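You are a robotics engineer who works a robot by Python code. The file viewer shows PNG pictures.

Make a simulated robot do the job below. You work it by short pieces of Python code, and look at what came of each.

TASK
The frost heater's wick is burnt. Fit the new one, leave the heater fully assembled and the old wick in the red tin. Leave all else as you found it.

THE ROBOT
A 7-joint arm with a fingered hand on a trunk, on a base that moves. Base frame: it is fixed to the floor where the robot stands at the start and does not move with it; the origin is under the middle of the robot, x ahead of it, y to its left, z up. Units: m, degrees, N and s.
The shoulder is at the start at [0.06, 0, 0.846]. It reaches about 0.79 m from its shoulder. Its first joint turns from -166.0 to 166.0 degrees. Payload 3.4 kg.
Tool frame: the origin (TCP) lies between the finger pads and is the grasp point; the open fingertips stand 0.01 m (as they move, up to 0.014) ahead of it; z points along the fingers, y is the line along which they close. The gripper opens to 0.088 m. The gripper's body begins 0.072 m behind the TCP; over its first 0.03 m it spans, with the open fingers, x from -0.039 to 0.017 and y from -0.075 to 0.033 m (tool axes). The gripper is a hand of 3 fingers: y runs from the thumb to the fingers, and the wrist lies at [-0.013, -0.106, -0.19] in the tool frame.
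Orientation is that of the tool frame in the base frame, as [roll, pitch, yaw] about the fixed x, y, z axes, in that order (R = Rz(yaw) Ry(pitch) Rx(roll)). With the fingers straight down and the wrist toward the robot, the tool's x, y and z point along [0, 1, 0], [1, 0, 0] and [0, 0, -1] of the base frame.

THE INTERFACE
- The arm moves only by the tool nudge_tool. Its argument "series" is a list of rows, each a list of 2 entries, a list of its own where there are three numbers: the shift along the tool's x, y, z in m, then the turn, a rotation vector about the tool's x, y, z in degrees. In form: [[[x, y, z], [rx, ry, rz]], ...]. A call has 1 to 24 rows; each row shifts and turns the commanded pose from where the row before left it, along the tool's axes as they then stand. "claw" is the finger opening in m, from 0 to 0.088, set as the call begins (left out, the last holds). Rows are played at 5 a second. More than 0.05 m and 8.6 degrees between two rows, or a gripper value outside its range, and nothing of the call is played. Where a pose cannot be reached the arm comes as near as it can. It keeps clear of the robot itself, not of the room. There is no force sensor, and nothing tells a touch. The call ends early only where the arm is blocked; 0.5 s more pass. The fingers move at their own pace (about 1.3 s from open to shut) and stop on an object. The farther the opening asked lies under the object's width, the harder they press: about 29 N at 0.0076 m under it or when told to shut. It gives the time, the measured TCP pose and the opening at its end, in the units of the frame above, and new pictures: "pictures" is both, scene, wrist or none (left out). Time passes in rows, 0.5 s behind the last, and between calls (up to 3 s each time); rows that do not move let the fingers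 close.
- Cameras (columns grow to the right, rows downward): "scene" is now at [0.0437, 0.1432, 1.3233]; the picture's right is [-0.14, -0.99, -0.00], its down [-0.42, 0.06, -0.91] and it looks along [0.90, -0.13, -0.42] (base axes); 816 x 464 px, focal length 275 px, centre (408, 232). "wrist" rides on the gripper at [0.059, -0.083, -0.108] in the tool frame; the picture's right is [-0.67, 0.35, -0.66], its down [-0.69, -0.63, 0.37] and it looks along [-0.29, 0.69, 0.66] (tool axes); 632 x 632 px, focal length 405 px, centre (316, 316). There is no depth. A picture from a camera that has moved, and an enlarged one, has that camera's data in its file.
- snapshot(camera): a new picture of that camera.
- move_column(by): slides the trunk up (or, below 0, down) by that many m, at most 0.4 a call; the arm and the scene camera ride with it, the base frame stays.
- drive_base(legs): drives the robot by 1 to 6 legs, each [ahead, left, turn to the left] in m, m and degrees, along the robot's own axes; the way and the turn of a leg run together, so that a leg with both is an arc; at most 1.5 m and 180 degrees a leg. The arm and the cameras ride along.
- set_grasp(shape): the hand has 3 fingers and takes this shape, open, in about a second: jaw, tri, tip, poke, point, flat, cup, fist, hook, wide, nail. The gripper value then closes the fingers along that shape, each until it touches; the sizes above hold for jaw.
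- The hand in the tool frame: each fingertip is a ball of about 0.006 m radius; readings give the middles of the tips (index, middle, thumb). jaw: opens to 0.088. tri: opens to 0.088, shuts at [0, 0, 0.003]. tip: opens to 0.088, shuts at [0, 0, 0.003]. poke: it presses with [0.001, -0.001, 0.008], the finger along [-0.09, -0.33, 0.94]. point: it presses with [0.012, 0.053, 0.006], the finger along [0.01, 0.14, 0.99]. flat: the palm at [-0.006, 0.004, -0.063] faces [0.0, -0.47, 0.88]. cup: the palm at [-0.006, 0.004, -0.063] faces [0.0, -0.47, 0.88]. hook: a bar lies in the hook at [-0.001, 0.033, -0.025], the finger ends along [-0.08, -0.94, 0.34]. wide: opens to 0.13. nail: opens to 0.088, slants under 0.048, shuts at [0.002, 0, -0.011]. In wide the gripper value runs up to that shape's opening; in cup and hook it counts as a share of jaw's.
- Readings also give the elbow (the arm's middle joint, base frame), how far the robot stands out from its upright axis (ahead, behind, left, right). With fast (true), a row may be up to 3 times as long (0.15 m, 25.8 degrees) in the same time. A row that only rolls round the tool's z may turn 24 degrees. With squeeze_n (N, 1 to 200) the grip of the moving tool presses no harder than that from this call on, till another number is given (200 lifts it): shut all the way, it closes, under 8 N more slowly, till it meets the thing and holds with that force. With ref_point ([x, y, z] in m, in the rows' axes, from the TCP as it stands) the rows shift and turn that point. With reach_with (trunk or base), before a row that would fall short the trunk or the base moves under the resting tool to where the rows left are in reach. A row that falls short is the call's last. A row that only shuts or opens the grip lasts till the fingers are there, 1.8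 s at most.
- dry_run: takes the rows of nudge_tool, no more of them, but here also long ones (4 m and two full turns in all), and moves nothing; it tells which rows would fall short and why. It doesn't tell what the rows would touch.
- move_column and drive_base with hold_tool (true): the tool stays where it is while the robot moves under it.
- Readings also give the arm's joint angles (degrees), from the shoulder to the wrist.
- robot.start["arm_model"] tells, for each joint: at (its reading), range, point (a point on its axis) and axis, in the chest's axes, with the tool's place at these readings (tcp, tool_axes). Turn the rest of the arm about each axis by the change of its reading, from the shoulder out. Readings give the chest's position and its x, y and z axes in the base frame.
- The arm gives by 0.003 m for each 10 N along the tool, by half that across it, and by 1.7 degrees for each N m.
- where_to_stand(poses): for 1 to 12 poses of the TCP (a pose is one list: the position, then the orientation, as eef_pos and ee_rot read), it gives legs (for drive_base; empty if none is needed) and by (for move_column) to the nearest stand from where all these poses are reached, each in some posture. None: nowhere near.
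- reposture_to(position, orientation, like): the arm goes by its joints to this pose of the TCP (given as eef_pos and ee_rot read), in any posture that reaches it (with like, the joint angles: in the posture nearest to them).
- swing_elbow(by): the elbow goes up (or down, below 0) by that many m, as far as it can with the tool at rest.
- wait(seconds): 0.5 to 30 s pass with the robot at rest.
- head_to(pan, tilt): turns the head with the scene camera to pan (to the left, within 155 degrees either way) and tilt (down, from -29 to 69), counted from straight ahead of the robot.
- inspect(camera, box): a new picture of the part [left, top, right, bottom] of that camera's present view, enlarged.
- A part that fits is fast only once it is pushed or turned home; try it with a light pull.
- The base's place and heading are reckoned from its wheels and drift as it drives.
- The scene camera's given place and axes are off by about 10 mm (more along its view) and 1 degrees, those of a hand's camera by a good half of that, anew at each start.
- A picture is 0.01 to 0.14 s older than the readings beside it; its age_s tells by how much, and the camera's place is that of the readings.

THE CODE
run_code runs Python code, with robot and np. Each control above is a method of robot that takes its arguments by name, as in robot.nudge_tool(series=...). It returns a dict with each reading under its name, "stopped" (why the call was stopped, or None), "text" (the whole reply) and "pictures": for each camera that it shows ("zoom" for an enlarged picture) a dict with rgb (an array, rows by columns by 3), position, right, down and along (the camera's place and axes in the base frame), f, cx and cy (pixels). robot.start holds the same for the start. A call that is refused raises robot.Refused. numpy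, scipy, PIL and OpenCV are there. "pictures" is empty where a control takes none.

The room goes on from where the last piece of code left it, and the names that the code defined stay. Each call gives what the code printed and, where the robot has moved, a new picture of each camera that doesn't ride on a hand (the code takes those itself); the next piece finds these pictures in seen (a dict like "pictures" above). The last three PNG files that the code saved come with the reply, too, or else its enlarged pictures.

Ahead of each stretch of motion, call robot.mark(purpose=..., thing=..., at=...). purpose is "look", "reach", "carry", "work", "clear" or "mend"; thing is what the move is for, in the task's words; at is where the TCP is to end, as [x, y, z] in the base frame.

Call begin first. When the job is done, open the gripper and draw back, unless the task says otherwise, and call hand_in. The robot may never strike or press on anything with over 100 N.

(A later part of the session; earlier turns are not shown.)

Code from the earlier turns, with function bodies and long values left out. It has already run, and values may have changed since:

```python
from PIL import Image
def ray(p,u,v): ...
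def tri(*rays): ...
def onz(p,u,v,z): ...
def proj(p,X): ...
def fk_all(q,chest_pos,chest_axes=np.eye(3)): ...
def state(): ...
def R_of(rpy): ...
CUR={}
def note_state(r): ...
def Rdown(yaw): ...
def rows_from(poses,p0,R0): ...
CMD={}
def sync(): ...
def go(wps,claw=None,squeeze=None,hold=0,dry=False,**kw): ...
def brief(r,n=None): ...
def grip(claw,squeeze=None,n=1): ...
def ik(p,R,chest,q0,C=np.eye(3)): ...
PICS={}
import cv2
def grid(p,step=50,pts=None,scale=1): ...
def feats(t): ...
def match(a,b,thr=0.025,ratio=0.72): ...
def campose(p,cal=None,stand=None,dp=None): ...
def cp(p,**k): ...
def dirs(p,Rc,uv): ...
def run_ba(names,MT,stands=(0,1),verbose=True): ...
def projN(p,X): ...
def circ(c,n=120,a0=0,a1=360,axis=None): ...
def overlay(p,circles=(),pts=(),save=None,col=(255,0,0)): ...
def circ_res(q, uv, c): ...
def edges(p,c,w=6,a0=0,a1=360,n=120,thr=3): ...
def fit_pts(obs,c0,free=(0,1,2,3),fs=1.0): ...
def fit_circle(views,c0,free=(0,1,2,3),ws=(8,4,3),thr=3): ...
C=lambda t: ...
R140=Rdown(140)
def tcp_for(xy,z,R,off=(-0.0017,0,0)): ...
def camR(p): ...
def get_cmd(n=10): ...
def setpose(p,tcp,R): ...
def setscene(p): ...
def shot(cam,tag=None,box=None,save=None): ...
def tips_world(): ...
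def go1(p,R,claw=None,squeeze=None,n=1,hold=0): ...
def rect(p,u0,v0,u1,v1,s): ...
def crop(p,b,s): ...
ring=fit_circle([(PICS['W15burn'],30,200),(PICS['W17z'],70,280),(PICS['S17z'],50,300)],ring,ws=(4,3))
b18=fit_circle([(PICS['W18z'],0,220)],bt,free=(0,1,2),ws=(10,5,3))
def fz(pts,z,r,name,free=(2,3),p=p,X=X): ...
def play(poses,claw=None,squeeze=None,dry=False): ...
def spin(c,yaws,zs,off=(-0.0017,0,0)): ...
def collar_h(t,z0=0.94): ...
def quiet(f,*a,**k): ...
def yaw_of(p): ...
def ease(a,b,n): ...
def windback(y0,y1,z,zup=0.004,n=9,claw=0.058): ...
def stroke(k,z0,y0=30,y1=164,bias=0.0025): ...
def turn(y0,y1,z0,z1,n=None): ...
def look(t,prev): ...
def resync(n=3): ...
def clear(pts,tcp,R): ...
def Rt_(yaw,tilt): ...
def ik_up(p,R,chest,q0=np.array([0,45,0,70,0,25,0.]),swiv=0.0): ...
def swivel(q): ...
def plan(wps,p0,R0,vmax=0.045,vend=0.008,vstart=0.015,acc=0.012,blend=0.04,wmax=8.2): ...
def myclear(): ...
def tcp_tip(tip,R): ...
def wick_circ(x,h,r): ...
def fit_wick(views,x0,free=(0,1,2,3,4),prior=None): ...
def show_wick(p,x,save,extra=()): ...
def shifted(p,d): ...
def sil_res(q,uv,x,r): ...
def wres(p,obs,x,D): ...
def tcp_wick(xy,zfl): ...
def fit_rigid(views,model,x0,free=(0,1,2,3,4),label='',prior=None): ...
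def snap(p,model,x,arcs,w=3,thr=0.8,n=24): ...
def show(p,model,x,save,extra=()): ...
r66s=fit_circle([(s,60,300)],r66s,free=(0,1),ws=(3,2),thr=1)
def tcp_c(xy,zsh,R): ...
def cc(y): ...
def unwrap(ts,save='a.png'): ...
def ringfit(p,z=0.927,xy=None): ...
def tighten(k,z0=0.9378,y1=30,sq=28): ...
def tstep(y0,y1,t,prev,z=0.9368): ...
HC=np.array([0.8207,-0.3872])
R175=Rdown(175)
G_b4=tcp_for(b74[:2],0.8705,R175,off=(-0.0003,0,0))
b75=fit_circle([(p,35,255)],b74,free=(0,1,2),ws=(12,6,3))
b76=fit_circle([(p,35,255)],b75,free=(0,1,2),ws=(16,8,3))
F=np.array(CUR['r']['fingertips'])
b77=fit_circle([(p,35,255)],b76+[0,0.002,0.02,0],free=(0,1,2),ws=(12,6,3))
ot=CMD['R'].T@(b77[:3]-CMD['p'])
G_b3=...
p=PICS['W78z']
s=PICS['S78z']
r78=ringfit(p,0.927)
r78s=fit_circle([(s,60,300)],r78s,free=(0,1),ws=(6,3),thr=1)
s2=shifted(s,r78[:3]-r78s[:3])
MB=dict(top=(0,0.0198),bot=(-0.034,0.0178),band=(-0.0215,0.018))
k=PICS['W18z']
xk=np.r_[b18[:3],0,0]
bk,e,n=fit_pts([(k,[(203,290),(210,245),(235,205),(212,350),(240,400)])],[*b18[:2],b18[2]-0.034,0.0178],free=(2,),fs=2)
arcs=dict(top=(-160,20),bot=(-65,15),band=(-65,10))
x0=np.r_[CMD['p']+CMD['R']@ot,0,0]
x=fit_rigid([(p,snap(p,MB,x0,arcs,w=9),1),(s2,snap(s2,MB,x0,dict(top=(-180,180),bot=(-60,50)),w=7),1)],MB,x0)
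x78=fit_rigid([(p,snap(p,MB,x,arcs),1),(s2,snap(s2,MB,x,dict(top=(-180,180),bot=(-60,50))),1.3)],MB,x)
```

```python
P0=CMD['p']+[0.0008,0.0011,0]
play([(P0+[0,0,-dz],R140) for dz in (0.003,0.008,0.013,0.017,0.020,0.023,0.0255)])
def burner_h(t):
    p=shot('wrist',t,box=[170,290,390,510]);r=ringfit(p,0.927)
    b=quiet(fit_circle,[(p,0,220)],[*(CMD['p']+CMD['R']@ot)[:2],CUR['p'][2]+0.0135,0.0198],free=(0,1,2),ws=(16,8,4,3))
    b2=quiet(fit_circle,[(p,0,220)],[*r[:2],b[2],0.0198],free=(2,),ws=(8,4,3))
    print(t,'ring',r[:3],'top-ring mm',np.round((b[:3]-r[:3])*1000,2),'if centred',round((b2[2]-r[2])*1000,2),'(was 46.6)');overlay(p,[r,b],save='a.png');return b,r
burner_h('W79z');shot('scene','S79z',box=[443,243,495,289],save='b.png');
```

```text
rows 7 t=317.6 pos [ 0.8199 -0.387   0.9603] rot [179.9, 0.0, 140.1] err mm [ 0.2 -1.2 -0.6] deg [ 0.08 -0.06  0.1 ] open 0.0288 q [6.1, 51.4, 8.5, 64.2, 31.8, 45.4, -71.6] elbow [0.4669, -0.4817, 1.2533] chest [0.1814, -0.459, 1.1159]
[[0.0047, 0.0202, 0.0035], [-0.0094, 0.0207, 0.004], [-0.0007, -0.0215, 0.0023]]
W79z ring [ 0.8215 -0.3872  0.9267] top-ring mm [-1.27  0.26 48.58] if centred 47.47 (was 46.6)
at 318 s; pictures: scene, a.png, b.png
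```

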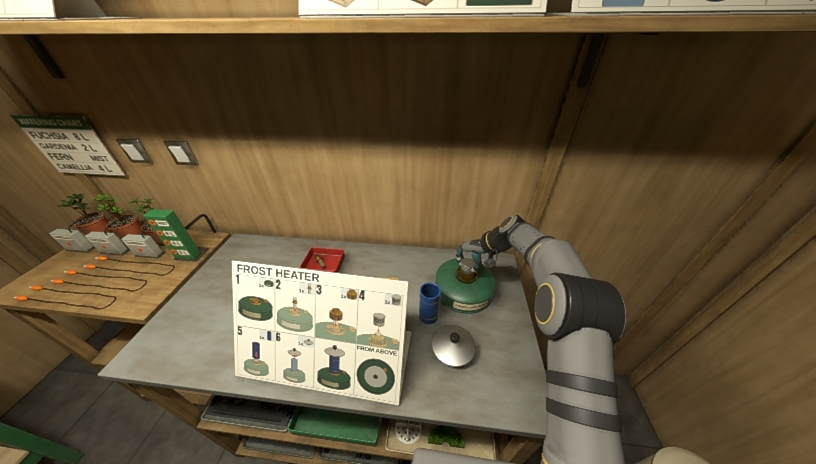

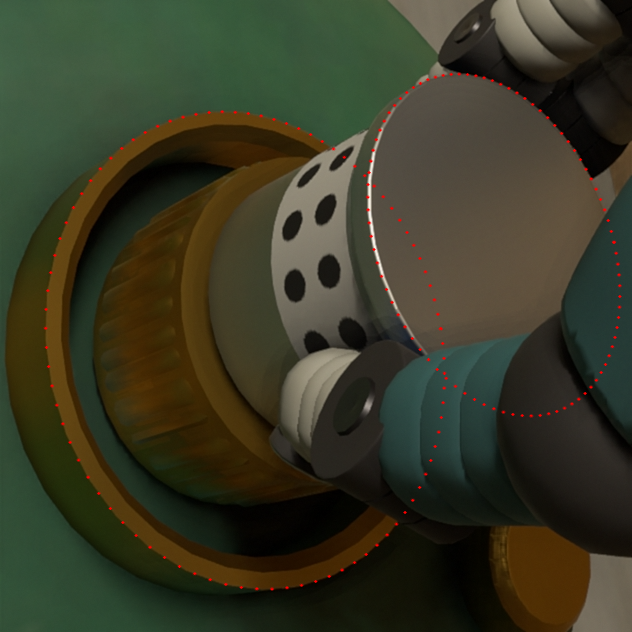

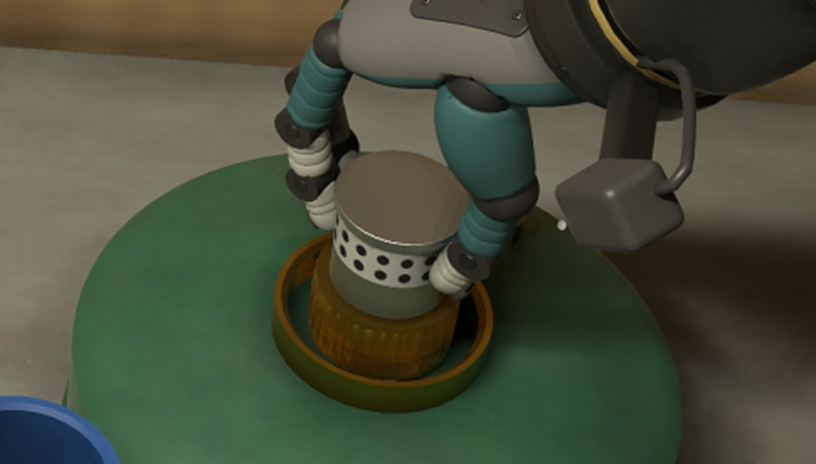

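```python
robot.mark(purpose='work', thing='burner of the frost heater (press home)', at=(CMD['p']+[0,0,-0.007]).tolist())
P1=CMD['p']+[0.0004,0,0]
play([(P1+[0,0,-dz],R140) for dz in (0.0,0.001,0.003,0.005,0.007)],claw=0.0,squeeze=24)
burner_h('W80z');shot('scene','S80z',box=[443,243,495,289],save='b.png');
```

```text
rows 5 t=318.8 pos [ 0.8201 -0.3865  0.9589] rot [179.8, 0.3, 140.2] err mm [-0.  -0.7  5. ] deg [-0.04 -0.36  0.2 ] open 0.0251 q [6.1, 51.9, 8.6, 63.8, 31.8, 45.1, -71.8] elbow [0.4665, -0.4808, 1.2531] chest [0.1807, -0.4595, 1.1144]
[[0.0046, 0.019, 0.0026], [-0.0096, 0.0204, 0.0028], [0.0005, -0.0199, 0.0022]]
W80z ring [ 0.8207 -0.3873  0.9218] top-ring mm [-10.16  -4.56  59.29] if centred 60.25 (was 46.6)
at 319 s; pictures: scene, a.png, b.png
```

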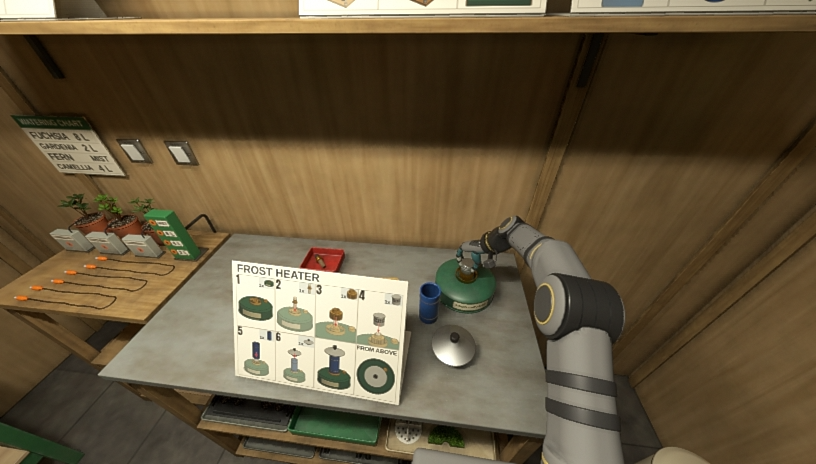

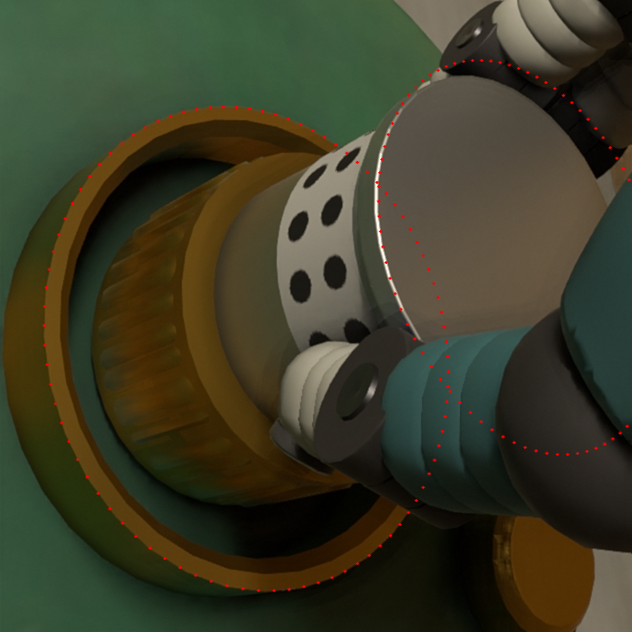

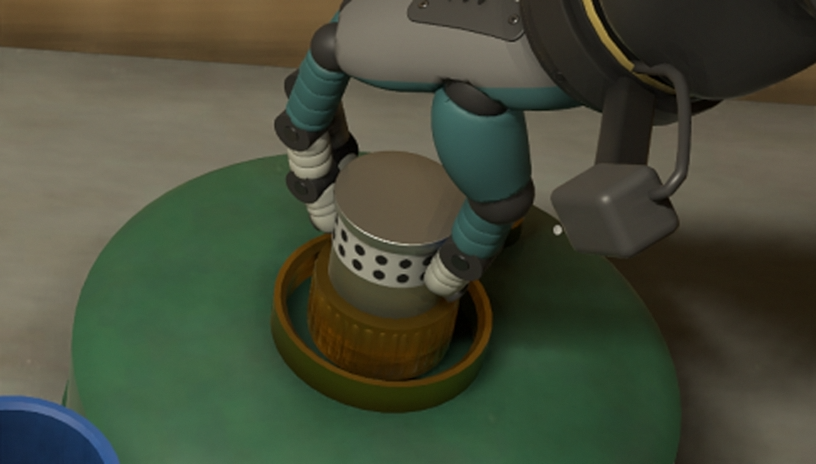

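```python
def burner_fit(tw,ts=None,xy=None,zr=0.927):
    p=PICS[tw];r=ringfit(p,zr,xy=xy);best=None
    for dz in (-0.002,0,0.002):
        x0=np.r_[r[:2],r[2]+0.047+dz,0,0]
        x=quiet(fit_rigid,[(p,snap(p,MB,x0,arcs,w=8),1)],MB,x0,free=(0,1,2));x=quiet(fit_rigid,[(p,snap(p,MB,x,arcs,w=4),1)],MB,x)
        o=snap(p,MB,x,arcs,w=3);sc=sum((abs(circ_res(cp(p),uv,wick_circ(x,*MB[k])))<1.2).sum() for k,uv in o.items() if len(uv))
        if best is None or sc>best[0]:best=(sc,x)
    x=best[1];print(tw,'wrist only: top-ring mm',np.round((x[:3]-r[:3])*1000,2),'tilt',np.round(np.degrees(x[3:]),2),best[0])
    if ts:
        s=PICS[ts];rs=quiet(fit_circle,[(s,60,300)],[*r78s[:3],0.0333] if s['stand']==4 else ring,free=(0,1),ws=(8,4,3),thr=1);s2=shifted(s,r[:3]-rs[:3])
        x=quiet(fit_rigid,[(p,snap(p,MB,x,arcs),1),(s2,snap(s2,MB,x,dict(top=(-180,180),bot=(-60,50),band=(-60,30)),w=5),1.5)],MB,x)
        print('   stereo: top-ring mm',np.round((x[:3]-r[:3])*1000,2),'tilt',np.round(np.degrees(x[3:]),2));show(s2,MB,x,'b.png',[r])
    show(p,MB,x,'a.png',[r]);return x,r
burner_fit('W18z',xy=(0.8218,-0.385));burner_fit('W79z','S79z');burner_fit('W80z','S80z',zr=0.922);
```

```text
W18z wrist only: top-ring mm [-0.31  0.   47.06] tilt [-0.64 -0.46] 67
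W79z wrist only: top-ring mm [-0.63  0.62 47.88] tilt [ 0.18 -0.48] 69
   stereo: top-ring mm [ 0.12  0.97 46.87] tilt [ 0.26 -0.15]
W80z wrist only: top-ring mm [ 0.96  0.43 46.25] tilt [ 0.14 -0.38] 62
   stereo: top-ring mm [ 1.87  0.88 45.08] tilt [0.13 0.02]
at 319 s; pictures: b.png, a.png
```

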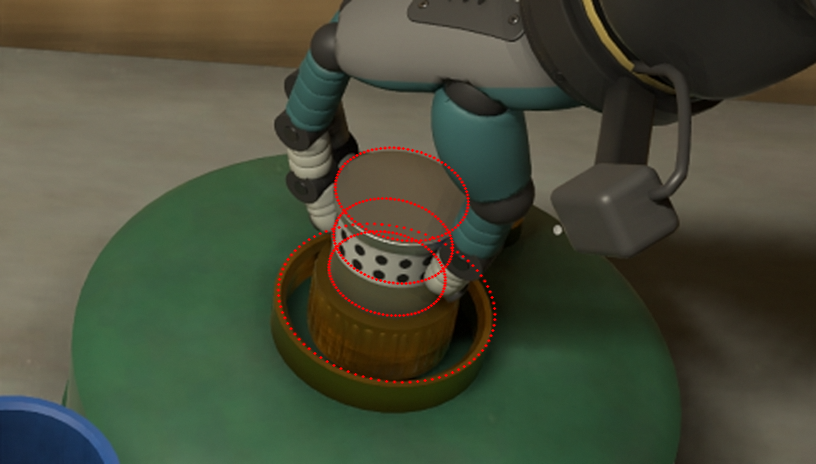

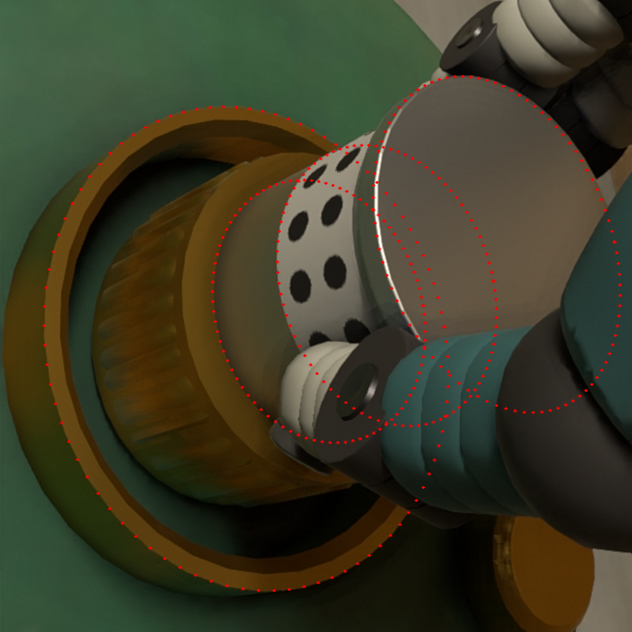

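```python
Pb_press=CMD['p'].copy()
P1=CMD['p']+[-0.0006,-0.0002,0]
robot.mark(purpose='work', thing='burner of the frost heater (light pull)', at=(P1+[0,0,0.0075]).tolist())
play([(P1+[0,0,dz],R140) for dz in (0.003,0.0055,0.0075)])
resync(2)
shot('wrist','W81z',box=[170,290,390,510]);shot('scene','S81z',box=[443,243,495,289],save='c.png');burner_fit('W81z',zr=0.928);
```

```text
rows 3 t=319.8 pos [ 0.8202 -0.3867  0.9615] rot [179.9, 0.1, 140.1] err mm [ 0.7 -0.7  0.1] deg [ 0.01 -0.14  0.1 ] open 0.0247 q [6.1, 51.8, 8.5, 63.5, 31.6, 45.7, -71.5] elbow [0.4643, -0.4846, 1.2483] chest [0.1816, -0.4587, 1.1147]
[[0.0046, 0.019, 0.0026], [-0.0096, 0.0204, 0.0028], [-0.0002, -0.0201, 0.0031]]
drift mm [-0.2 -0.1 -0. ] [ 0.02 -0.07 -0.06]
W81z wrist only: top-ring mm [ 1.27 -0.06 47.25] tilt [0.37 0.14] 57
at 320 s; pictures: scene, c.png, a.png
```

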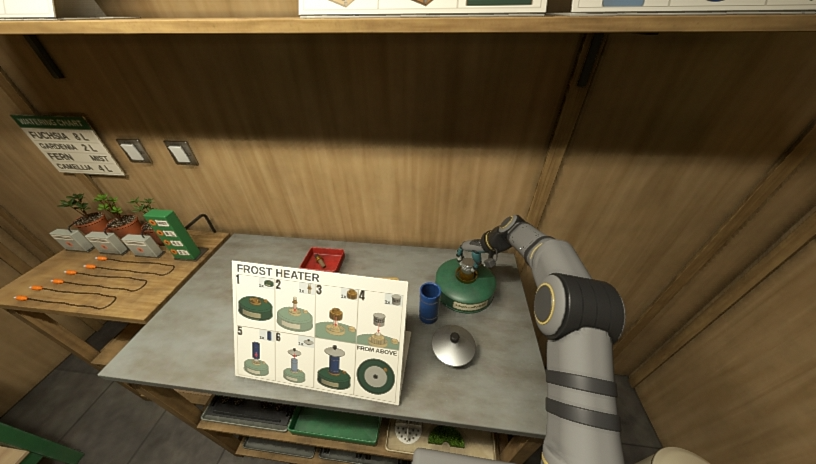

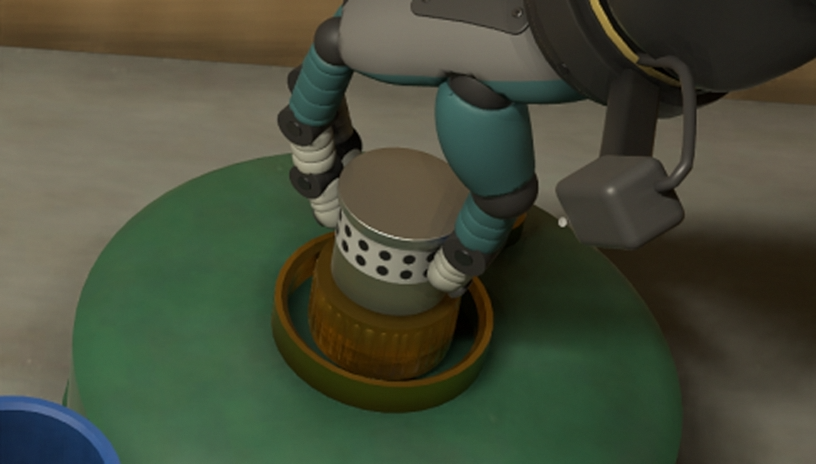

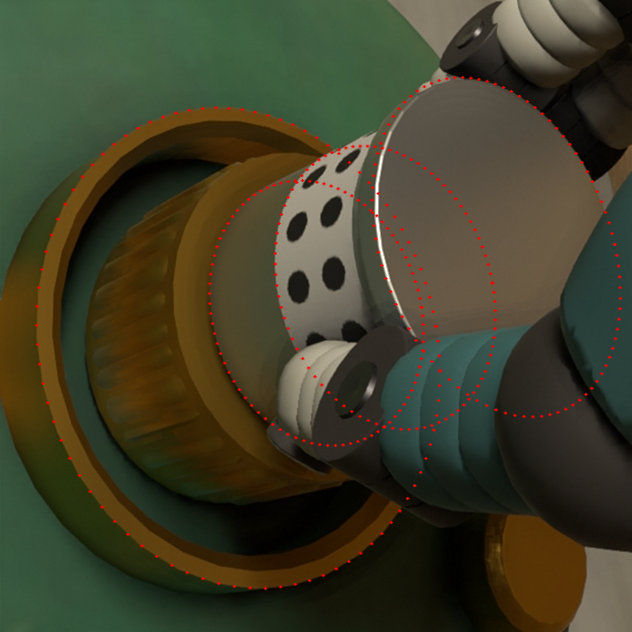

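```python
robot.mark(purpose='work', thing='burner of the frost heater (press home again)', at=(Pb_press+[0,0,-0.003]).tolist())
P1=CMD['p']+[-0.0009,0.0,0]
play([(P1+[0,0,dz],R140) for dz in (0.005,0.011,0.014)],squeeze=28)
shot('wrist','W82z',box=[170,290,390,510]);p=PICS['W82z'];r=ringfit(p,0.927)
x0=np.r_[r[:2],r[2]+0.0615,0,0];x=quiet(fit_rigid,[(p,snap(p,MB,x0,arcs,w=12),1)],MB,x0,free=(0,1,2));x=fit_rigid([(p,snap(p,MB,x,arcs,w=4),1)],MB,x);print((x[:3]-r[:3])*1000, CMD['R'].T@(x[:3]-CMD['p']));show(p,MB,x,'a.png',[r])
```

```text
rows 3 t=320.9 pos [ 0.8191 -0.3845  0.9754] rot [179.9, 0.1, 140.1] err mm [0.7 1.7 0. ] deg [ 0.01 -0.14  0.1 ] open 0.0237 q [5.9, 50.1, 8.3, 63.6, 31.2, 46.9, -70.2] elbow [0.4611, -0.4786, 1.2575] chest [0.1816, -0.4587, 1.1148]
[[0.007, 0.0193, 0.0028], [-0.009, 0.0207, 0.0031], [-0.003, -0.0205, 0.0021]]
 [ 0.8208 -0.3872  0.9892] tilt deg [0.27 0.2 ] med px 0.56
[ 0.7484  0.7079 62.2868] [-0.0025  0.0007 -0.0138]
at 321 s; pictures: scene, a.png
```

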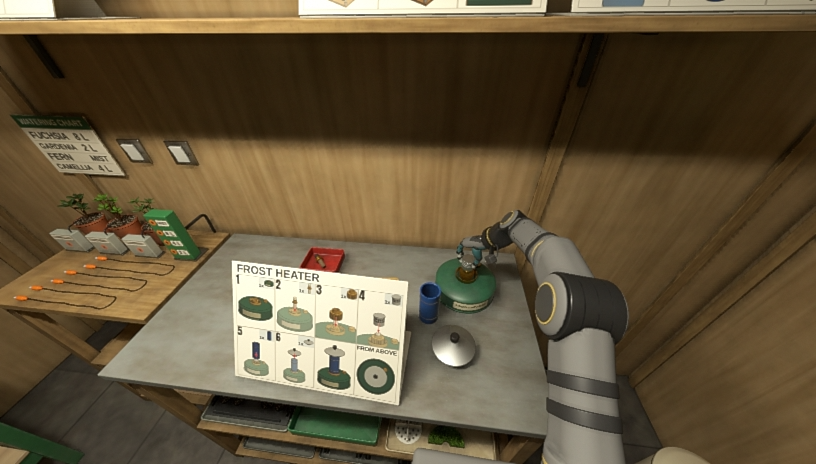

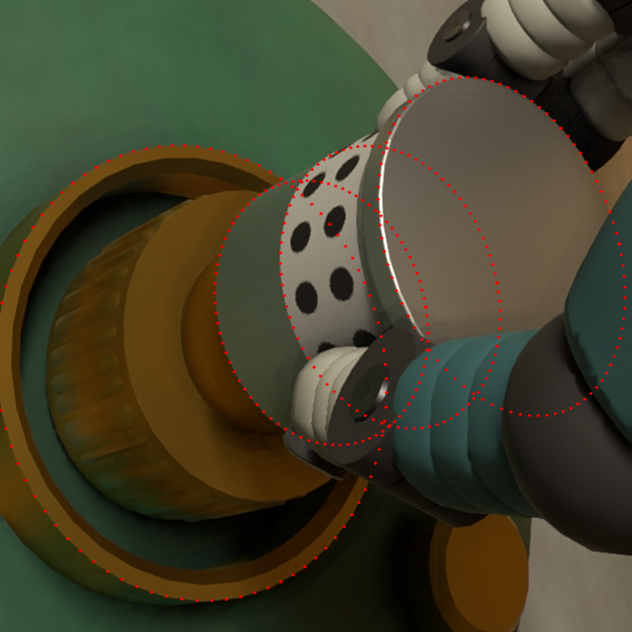

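```python
import inspect as _i
p0=CMD['p'].copy()
tgt=p0+np.array([-0.0009,-0.0007,0])
robot.mark(purpose="work",thing="burner",at=[float(tgt[0]),float(tgt[1]),0.9515])
poses=[(np.r_[tgt[:2],z],R140) for z in (0.973,0.969,0.965,0.962,0.959,0.956,0.9535,0.9515,0.9515)]
r=play(poses)
print(r['text'])
shot('wrist','w_pr2',[170,290,390,510]);shot('scene','s_pr2',[443,238,495,284])
x,rr=burner_fit('w_pr2',None,xy=np.array([0.8207,-0.3872])-0.001,zr=0.920)
print(x,rr)
```

```text
rows 9 t=322.8 pos [ 0.8189 -0.3861  0.9569] rot [179.8, 0.2, 140.1] err mm [1.4 0.8 5.4] deg [ 0.02 -0.28  0.1 ] open 0.0244 q [6.4, 51.8, 9.0, 64.3, 31.7, 44.8, -71.9] elbow [0.467, -0.4822, 1.2517] chest [0.1811, -0.4587, 1.1156]
[[0.0053, 0.0196, 0.0024], [-0.0093, 0.0201, 0.0017], [0.0014, -0.0202, 0.0019]]
time_s: 322.8
eef_pos: [0.8189, -0.3861, 0.9569]
ee_rot: [179.8, 0.2, 140.1]
opening: 0.0244
shape: jaw
fingertips: [[0.0053, 0.0196, 0.0024], [-0.0093, 0.0201, 0.0017], [0.0014, -0.0202, 0.0019]]
joint angles: [6.4, 51.8, 9.0, 64.3, 31.7, 44.8, -71.9]
elbow: [0.467, -0.4822, 1.2517]
joints allow a turn about the tool's z of: [130.0, -30.0]
trunk travel left (down, up): [-0.588, 0.002]
robot x, y, heading: [0.1796, -0.4592, -0.6]
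stands out: [0.683, 0.266, 0.263, 0.263]
chest position: [0.1811, -0.4587, 1.1156]
chest axes: [[1.0, -0.0096, 0.0008], [0.0096, 1.0, -0.0005], [-0.0008, 0.0005, 1.0]]
head pan, tilt: [8.1, 37.9]
w_pr2 wrist only: top-ring mm [-0.74  0.27 46.29] tilt [ 0.25 -0.53] 65
[ 0.819  -0.3877  0.9671  0.0044 -0.0092] [ 0.8198 -0.388   0.9208  0.0333]
at 323 s; pictures: scene, a.png
```

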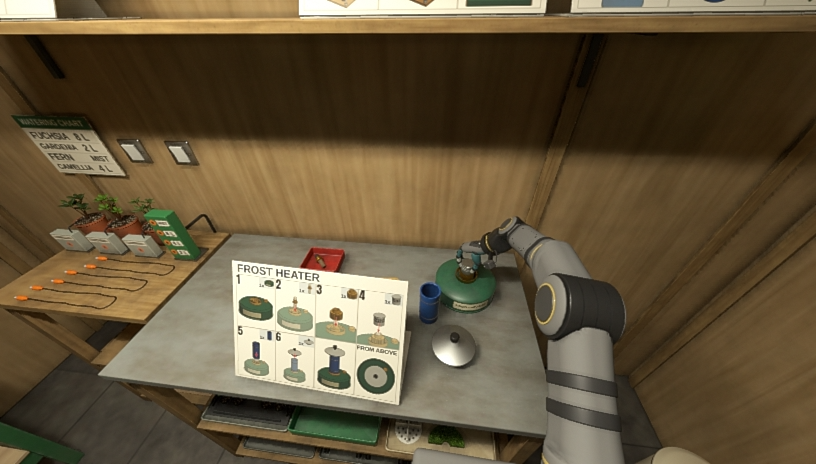

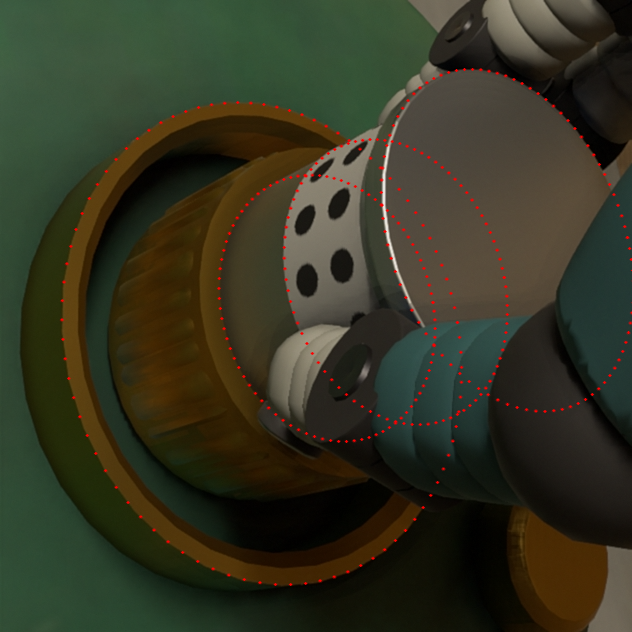

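```python
poses=[(np.r_[tgt[:2],z],R140) for z in (0.955,0.958,0.9605,0.9605)]
r=play(poses)
shot('wrist','w_pl2',[170,290,390,510]);shot('scene','s_pl2',[443,238,495,284])
x,rr=burner_fit('w_pl2',None,xy=np.array([0.8207,-0.3872])-0.0005,zr=0.927)
print(x,rr)
```

```text
rows 4 t=324.4 pos [ 0.8192 -0.3858  0.9609] rot [-179.9, -0.2, 140.2] err mm [1.7 1.1 0.4] deg [0.05 0.22 0.2 ] open 0.0241 q [6.3, 51.4, 8.8, 64.2, 31.3, 45.5, -71.3] elbow [0.4643, -0.4828, 1.2536] chest [0.1818, -0.4589, 1.1147]
[[0.0071, 0.0189, 0.0034], [-0.0087, 0.0201, 0.0036], [0.001, -0.0197, 0.0018]]
w_pl2 wrist only: top-ring mm [-0.22  0.07 47.63] tilt [-0.45 -0.37] 66
[ 0.8196 -0.3877  0.9752 -0.0079 -0.0065] [ 0.8198 -0.3878  0.9275  0.0333]
at 324 s; pictures: scene, a.png
```

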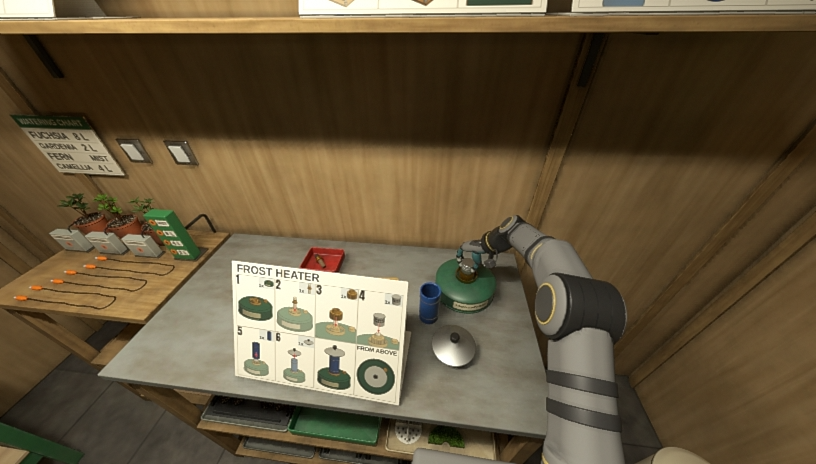

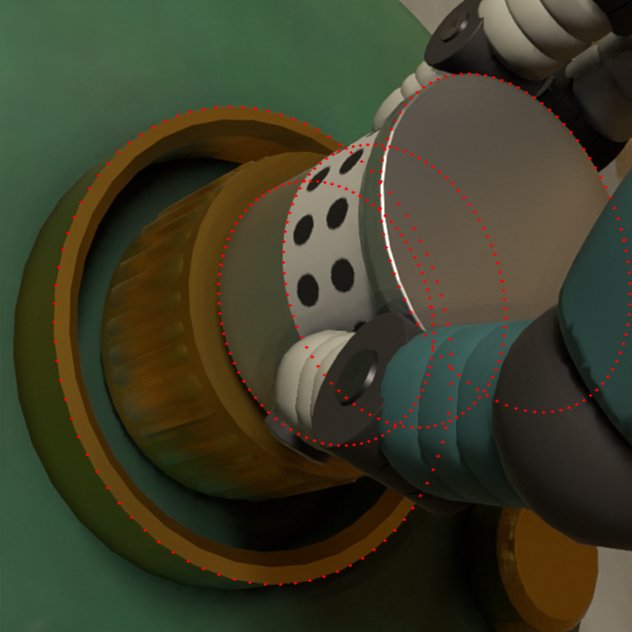

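```python
z1=robot.inspect(camera='scene',box=[230,268,325,372])['pictures']['zoom']['rgb'];Image.fromarray(z1).save('c1.png')
z2=robot.inspect(camera='scene',box=[312,283,412,405])['pictures']['zoom']['rgb'];Image.fromarray(z2).save('c2.png')
print(list(PICS.keys()))
import os;print(sorted(os.listdir('.')),os.getcwd())
```

```text
['S0', 'S1', 'S2', 'W0', 'W1', 'W2', 'S3', 'W3', 'S3z', 'W4', 'S4', 'W4tray', 'W4hood', 'S4z', 'W4f', 'W4t', 'S4f', 'W4tank', 'W4ring', 'S4ring', 'W5', 'W5z', 'S5z', 'W6', 'W6z', 'S6z', 'W7', 'S7z', 'S7c', 'card6', 'card234', 'W8', 'S8', 'S8z', 'W9', 'W10', 'W10z', 'S10z', 'S10', 'S10h', 'W11', 'S11z', 'W12', 'S12z', 'W13', 'S13z', 'W14', 'S14z', 'S14b', 'W14b', 'W15', 'S15', 'S15z', 'W15b', 'W15wick', 'W15burn', 'W16', 'W17', 'W17z', 'S17z', 'W18', 'W18z', 'W19', 'W19z', 'S19z', 'W20', 'W20z', 'S20z', 'W21z', 'W22', 'W22z', 'S22z', 'W23z', 'W24z', 'S24z', 'S24t', 'W25', 'W25z', 'W26z', 'W27', 'W27z', 'W28', 'W28z', 'S28t', 'W29z', 'S29t', 'W30z', 'S30t', 'W31z', 'S31t', 'W32z', 'W33z', 'W34z', 'S34t', 'K3a', 'K3b', 'K3s', 'K4a', 'K4b', 'K4s', 'K5a', 'K5b', 'K5bs', 'K5c', 'K5cs', 'K6a', 'K6b', 'K6bs', 'K6c', 'K7a', 'K7b', 'K7bs', 'K8a', 'K8b', 'K8bs', 'K9a', 'K9b', 'K9bs', 'W40z', 'S40z', 'W41', 'W41z', 'S41z', 'W41w', 'W42z', 'W43z', 'S43z', 'Stin', 'Sarm', 'W44z', 'W45z', 'W46z', 'S46z', 'W47z', 'S47z', 'W48z', 'W49', 'S49', 'W50', 'S50z', 'W51', 'W52', 'W53', 'W54', 'S54z', 'S54', 'W54z', 'W55', 'W55z', 'W56z', 'W57z', 'W58', 'W58z', 'W59z', 'S59z', 'W60z', 'S60z', 'W61z', 'S61z', 'W62z', 'S62z', 'W63z', 'S63z', 'W64z', 'W65w', 'W65z', 'W66z', 'S66z', 'W67z', 'S67z', 'T1b', 'T2a', 'T2b', 'T3a', 'T3b', 'T4a', 'T4b', 'T5a', 'T5b', 'T6a', 'T6b', 'T7a', 'T7b', 'T8a', 'T8s', 'T8b', 'T8bf', 'T8c', 'T8cf', 'T9a', 'T9b', 'T9bf', 'T9s', 'T9c', 'T9cf',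 'T9s2', 'T9d', 'T9df', 'T9s3', 'T9e', 'T9ef', 'W70z', 'S70', 'W71z', 'W72z', 'S72z', 'S73', 'W74z', 'W75z', 'W76z', 'W77z', 'W78z', 'S78z', 'W79z', 'S79z', 'W80z', 'S80z', 'W81z', 'S81z', 'W82z', 'w_pr2', 's_pr2', 'w_pl2', 's_pl2']
['.link', '.mark', '.new', '.shown', 'a.png', 'b.png', 'c.png', 'c1.png', 'c2.png', 'card.png', 'card0.png', 'card1.png', 'card2.png', 'heater.png', 'now.json', 'pics', 'printed.txt', 'wrist.png'] /workdir/runs/start0
at 324 s; pictures: c1.png, c2.png
```

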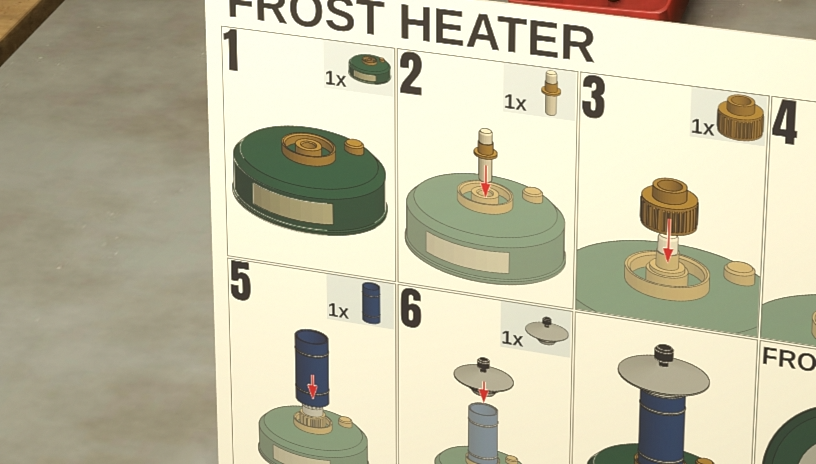

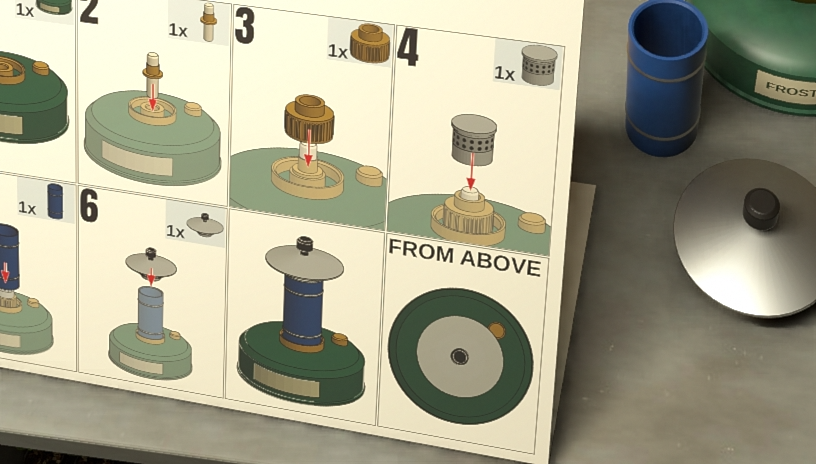

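```python
tags=['W7','W8','W9','W10','W10z','W11','W12','W13','W14','W14b','W15']
for t in tags:
    p=PICS[t];print(t,np.round(p['position'],4),p['rgb'].shape,[k for k in p.keys() if k not in('rgb','position','right','down','along','f','cx','cy')], np.round(p.get('tcp',p.get('cmd',np.zeros(1))),4) if not isinstance(p.get('tcp',None),tuple) else '')
ims=[cv2.resize(PICS[t]['rgb'],(400,400)) for t in tags]
for im,t in zip(ims,tags): cv2.putText(im,t,(5,25),0,0.8,(255,255,0),2)
ims.append(np.zeros_like(ims[0]))
Image.fromarray(np.vstack([np.hstack(ims[i:i+4]) for i in (0,4,8)])).save('a.png')
```

```text
W7 [ 0.7236 -0.4103  1.2368] (632, 632, 3) ['age_s', 'cam', 'tcp', 'R', 'stand', 'tag', 'tips', 'raw'] [ 0.8222 -0.3846  1.1283]
W8 [ 0.5015 -0.3707  1.0235] (632, 632, 3) ['age_s', 'cam', 'tcp', 'R', 'stand', 'tag', 'tips', 'raw'] [ 0.6   -0.345  0.915]
W9 [ 0.5015 -0.3707  1.0235] (632, 632, 3) ['age_s', 'cam', 'tcp', 'R', 'stand', 'tag', 'tips', 'raw'] [ 0.6   -0.345  0.915]
W10 [ 0.7239 -0.4104  1.1605] (632, 632, 3) ['age_s', 'cam', 'tcp', 'R', 'stand', 'tag', 'tips', 'raw'] [ 0.8225 -0.3847  1.052 ]
W10z [ 0.7239 -0.4104  1.1605] (632, 632, 3) ['age_s', 'cam', 'tcp', 'R', 'stand', 'tag', 'tips', 'raw'] [ 0.8225 -0.3847  1.052 ]
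W11 [ 0.7229 -0.4099  1.1295] (632, 632, 3) ['age_s', 'cam', 'tcp', 'R', 'stand', 'tag', 'tips', 'raw'] [ 0.8215 -0.3842  1.021 ]
W12 [ 0.7229 -0.4099  1.2175] (632, 632, 3) ['age_s', 'cam', 'tcp', 'R', 'stand', 'tag', 'tips', 'raw'] [ 0.8215 -0.3842  1.109 ]
W13 [ 0.7233 -0.4101  1.1195] (632, 632, 3) ['age_s', 'cam', 'tcp', 'R', 'stand', 'tag', 'tips', 'raw'] [ 0.8219 -0.3844  1.011 ]
W14 [ 0.7233 -0.4101  1.1395] (632, 632, 3) ['age_s', 'cam', 'tcp', 'R', 'stand', 'tag', 'tips', 'raw'] [ 0.8219 -0.3844  1.031 ]
W14b [ 0.7233 -0.4101  1.1395] (632, 632, 3) ['age_s', 'cam', 'tcp', 'R', 'stand', 'tag', 'tips', 'raw'] [ 0.8219 -0.3844  1.031 ]
W15 [ 0.6065 -0.3037  1.057 ] (632, 632, 3) ['age_s', 'cam', 'tcp', 'R', 'stand', 'tag', 'tips', 'raw'] [ 0.705  -0.278   0.9485]
at 324 s; pictures: a.png
```

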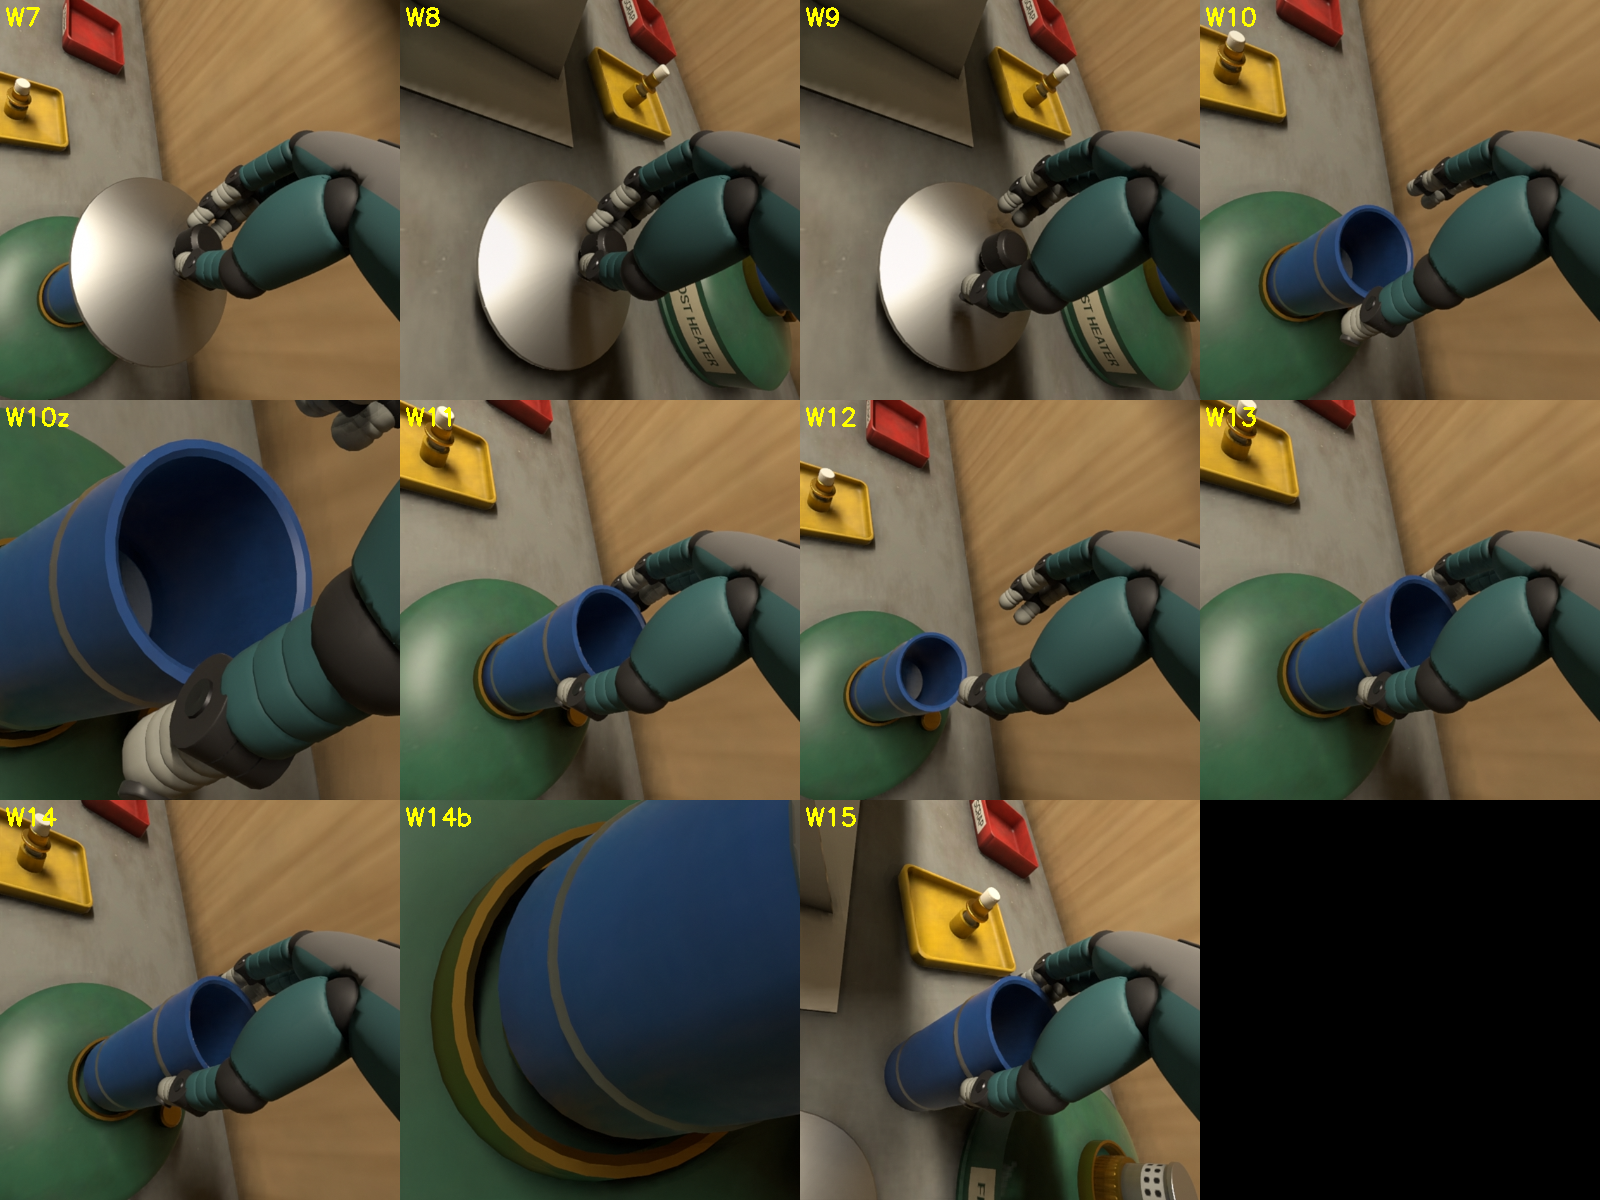

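```python
tags=['W16','W17','W17z','W18','W18z','W19','W19z','W20','W20z','W21z','W22','W22z']
for t in tags:
    p=PICS[t];print(t,np.round(p['tcp'],4),np.round(p['tips'],4).tolist(),p['raw'].keys() if isinstance(p['raw'],dict) else np.round(p['raw'][0],4))
ims=[cv2.resize(PICS[t]['rgb'],(400,400)) for t in tags]
for im,t in zip(ims,tags): cv2.putText(im,t,(5,25),0,0.8,(255,255,0),2)
Image.fromarray(np.vstack([np.hstack(ims[i:i+4]) for i in (0,4,8)])).save('a.png')
```

```text
W16 [ 0.705 -0.278  0.947] [[0.0054, 0.0435, 0.0035], [-0.0093, 0.0445, 0.003], [0.0006, -0.0455, 0.0017]] [ 0.6065 -0.3039  1.0559]
W17 [ 0.8219 -0.3846  0.997 ] [[0.0049, 0.0455, 0.0021], [-0.0093, 0.0445, 0.003], [0.0001, -0.045, 0.0016]] [ 0.7245 -0.4113  1.1047]
W17z [ 0.8219 -0.3846  0.997 ] [[0.0049, 0.0455, 0.0021], [-0.0093, 0.0445, 0.003], [0.0001, -0.045, 0.0016]] [ 0.7245 -0.4113  1.1047]
W18 [ 0.8205 -0.3842  0.961 ] [[0.005, 0.0202, 0.0035], [-0.0104, 0.0188, 0.003], [-0.0004, -0.0207, 0.0017]] [ 0.7224 -0.411   1.0688]
W18z [ 0.8205 -0.3842  0.961 ] [[0.005, 0.0202, 0.0035], [-0.0104, 0.0188, 0.003], [-0.0004, -0.0207, 0.0017]] [ 0.7224 -0.411   1.0688]
W19 [ 0.8205 -0.3842  0.996 ] [[0.0041, 0.0197, 0.0028], [-0.0107, 0.0192, 0.0032], [-0.0004, -0.0207, 0.0017]] [ 0.7216 -0.4101  1.1039]
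W19z [ 0.8205 -0.3842  0.996 ] [[0.0041, 0.0197, 0.0028], [-0.0107, 0.0192, 0.0032], [-0.0004, -0.0207, 0.0017]] [ 0.7216 -0.4101  1.1039]
W20 [ 0.63   -0.46    0.8712] [[0.0041, 0.0197, 0.0028], [-0.0107, 0.0192, 0.0032], [-0.0006, -0.0205, 0.0022]] [ 0.5328 -0.4871  0.98  ]
W20z [ 0.63   -0.46    0.8712] [[0.0041, 0.0197, 0.0028], [-0.0107, 0.0192, 0.0032], [-0.0006, -0.0205, 0.0022]] [ 0.5328 -0.4871  0.98  ]
W21z [ 0.63   -0.46    0.8712] [[0.0051, 0.032, 0.0032], [-0.0094, 0.0329, 0.004], [0.0002, -0.0341, 0.0013]] [ 0.5328 -0.487   0.98  ]
W22 [ 0.8205 -0.3842  0.9678] [[0.0058, 0.0352, 0.0026], [-0.0095, 0.0355, 0.004], [0.0005, -0.0363, 0.0016]] [ 0.7234 -0.4099  1.0757]
W22z [ 0.8205 -0.3842  0.9678] [[0.0058, 0.0352, 0.0026], [-0.0095, 0.0355, 0.004], [0.0005, -0.0363, 0.0016]] [ 0.7234 -0.4099  1.0757]
at 324 s; pictures: a.png
```

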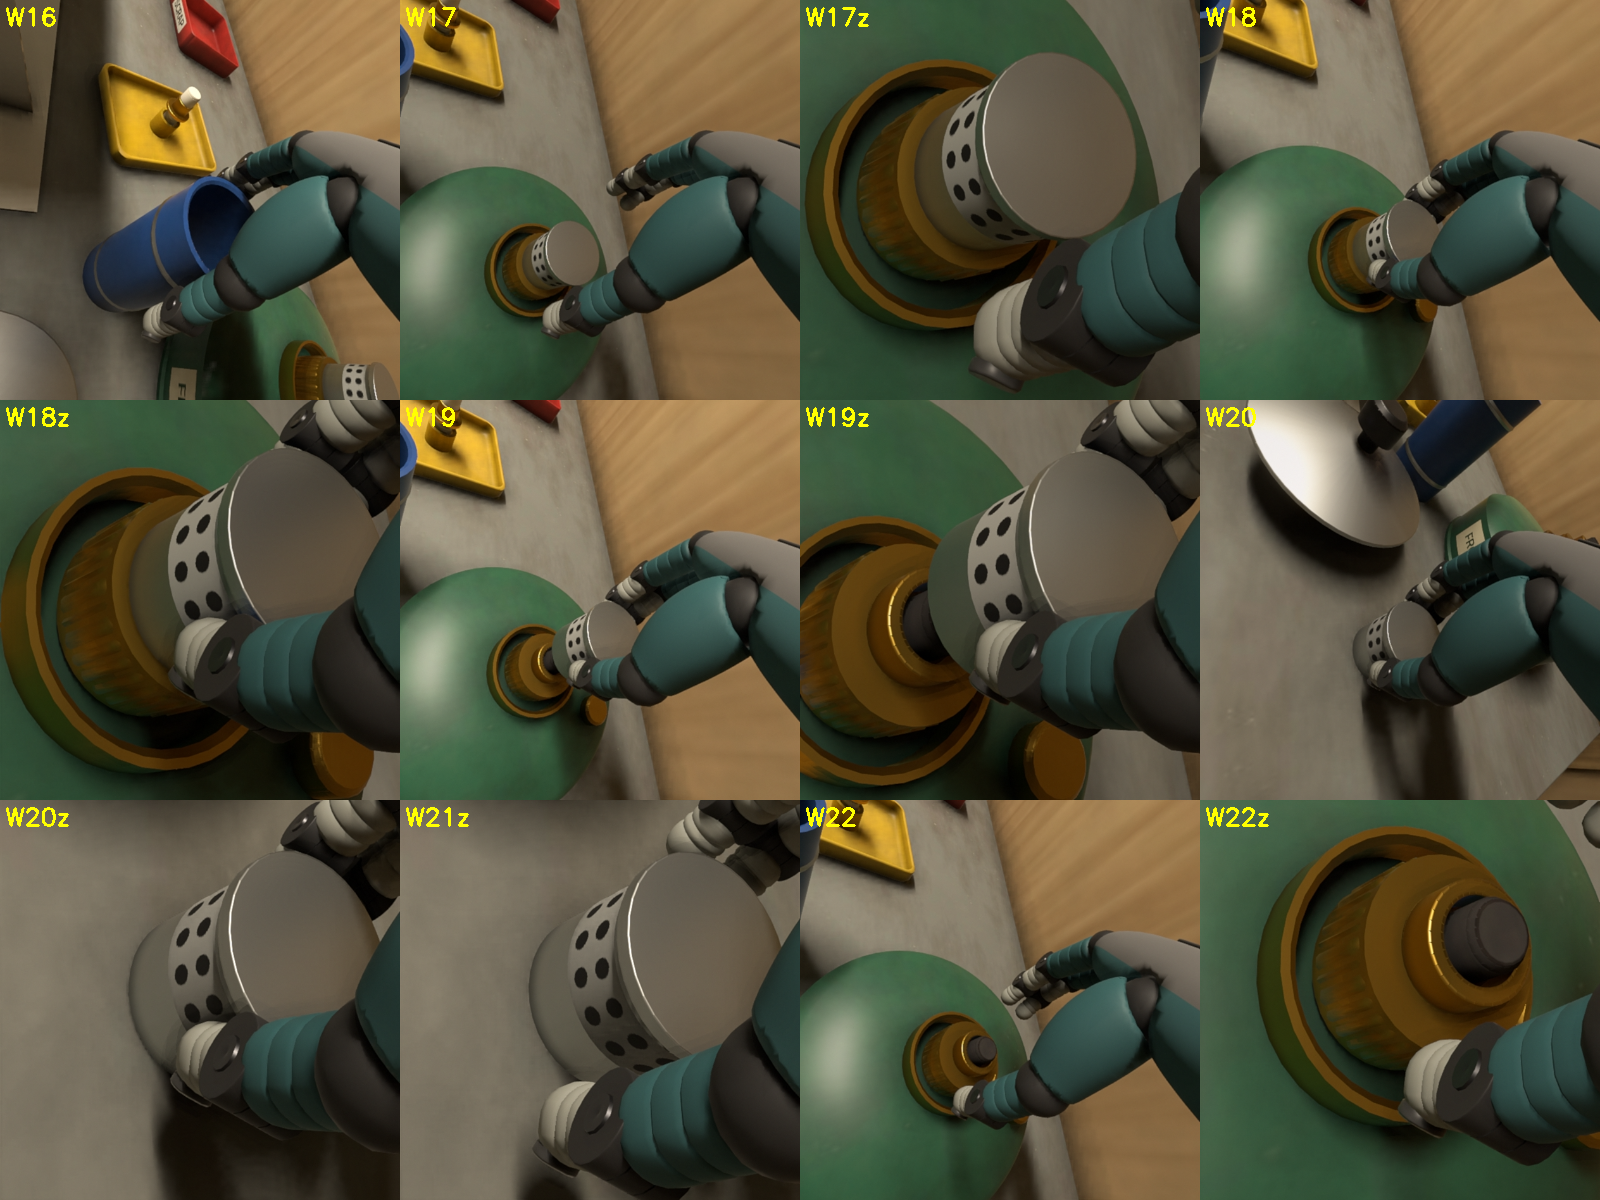

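```python
poses=[(np.r_[tgt[:2],z],R140) for z in (0.962,0.963)]
r=play(poses)
shot('wrist','w_pl3',[170,290,390,510]);shot('scene','s_pl3',[443,238,495,284])
x,rr=burner_fit('w_pl3',None,xy=np.array([0.8207,-0.3872])-0.0005,zr=0.927)
print(x,rr)
```

```text
rows 2 t=324.9 pos [ 0.8187 -0.3865  0.9622] rot [180.0, -0.2, 140.2] err mm [ 1.2  0.4 -0.8] deg [0.13 0.15 0.2 ] open 0.0241 q [6.3, 51.2, 8.8, 64.2, 31.3, 45.7, -71.2] elbow [0.4648, -0.4813, 1.2555] chest [0.1819, -0.4589, 1.1148]
[[0.0071, 0.0189, 0.0034], [-0.0087, 0.0201, 0.0036], [0.001, -0.0197, 0.0018]]
w_pl3 wrist only: top-ring mm [-0.31  0.01 49.44] tilt [-0.48 -0.46] 68
[ 0.8196 -0.3877  0.9777 -0.0084 -0.008 ] [ 0.8199 -0.3877  0.9282  0.0333]
at 325 s; pictures: scene, a.png
```

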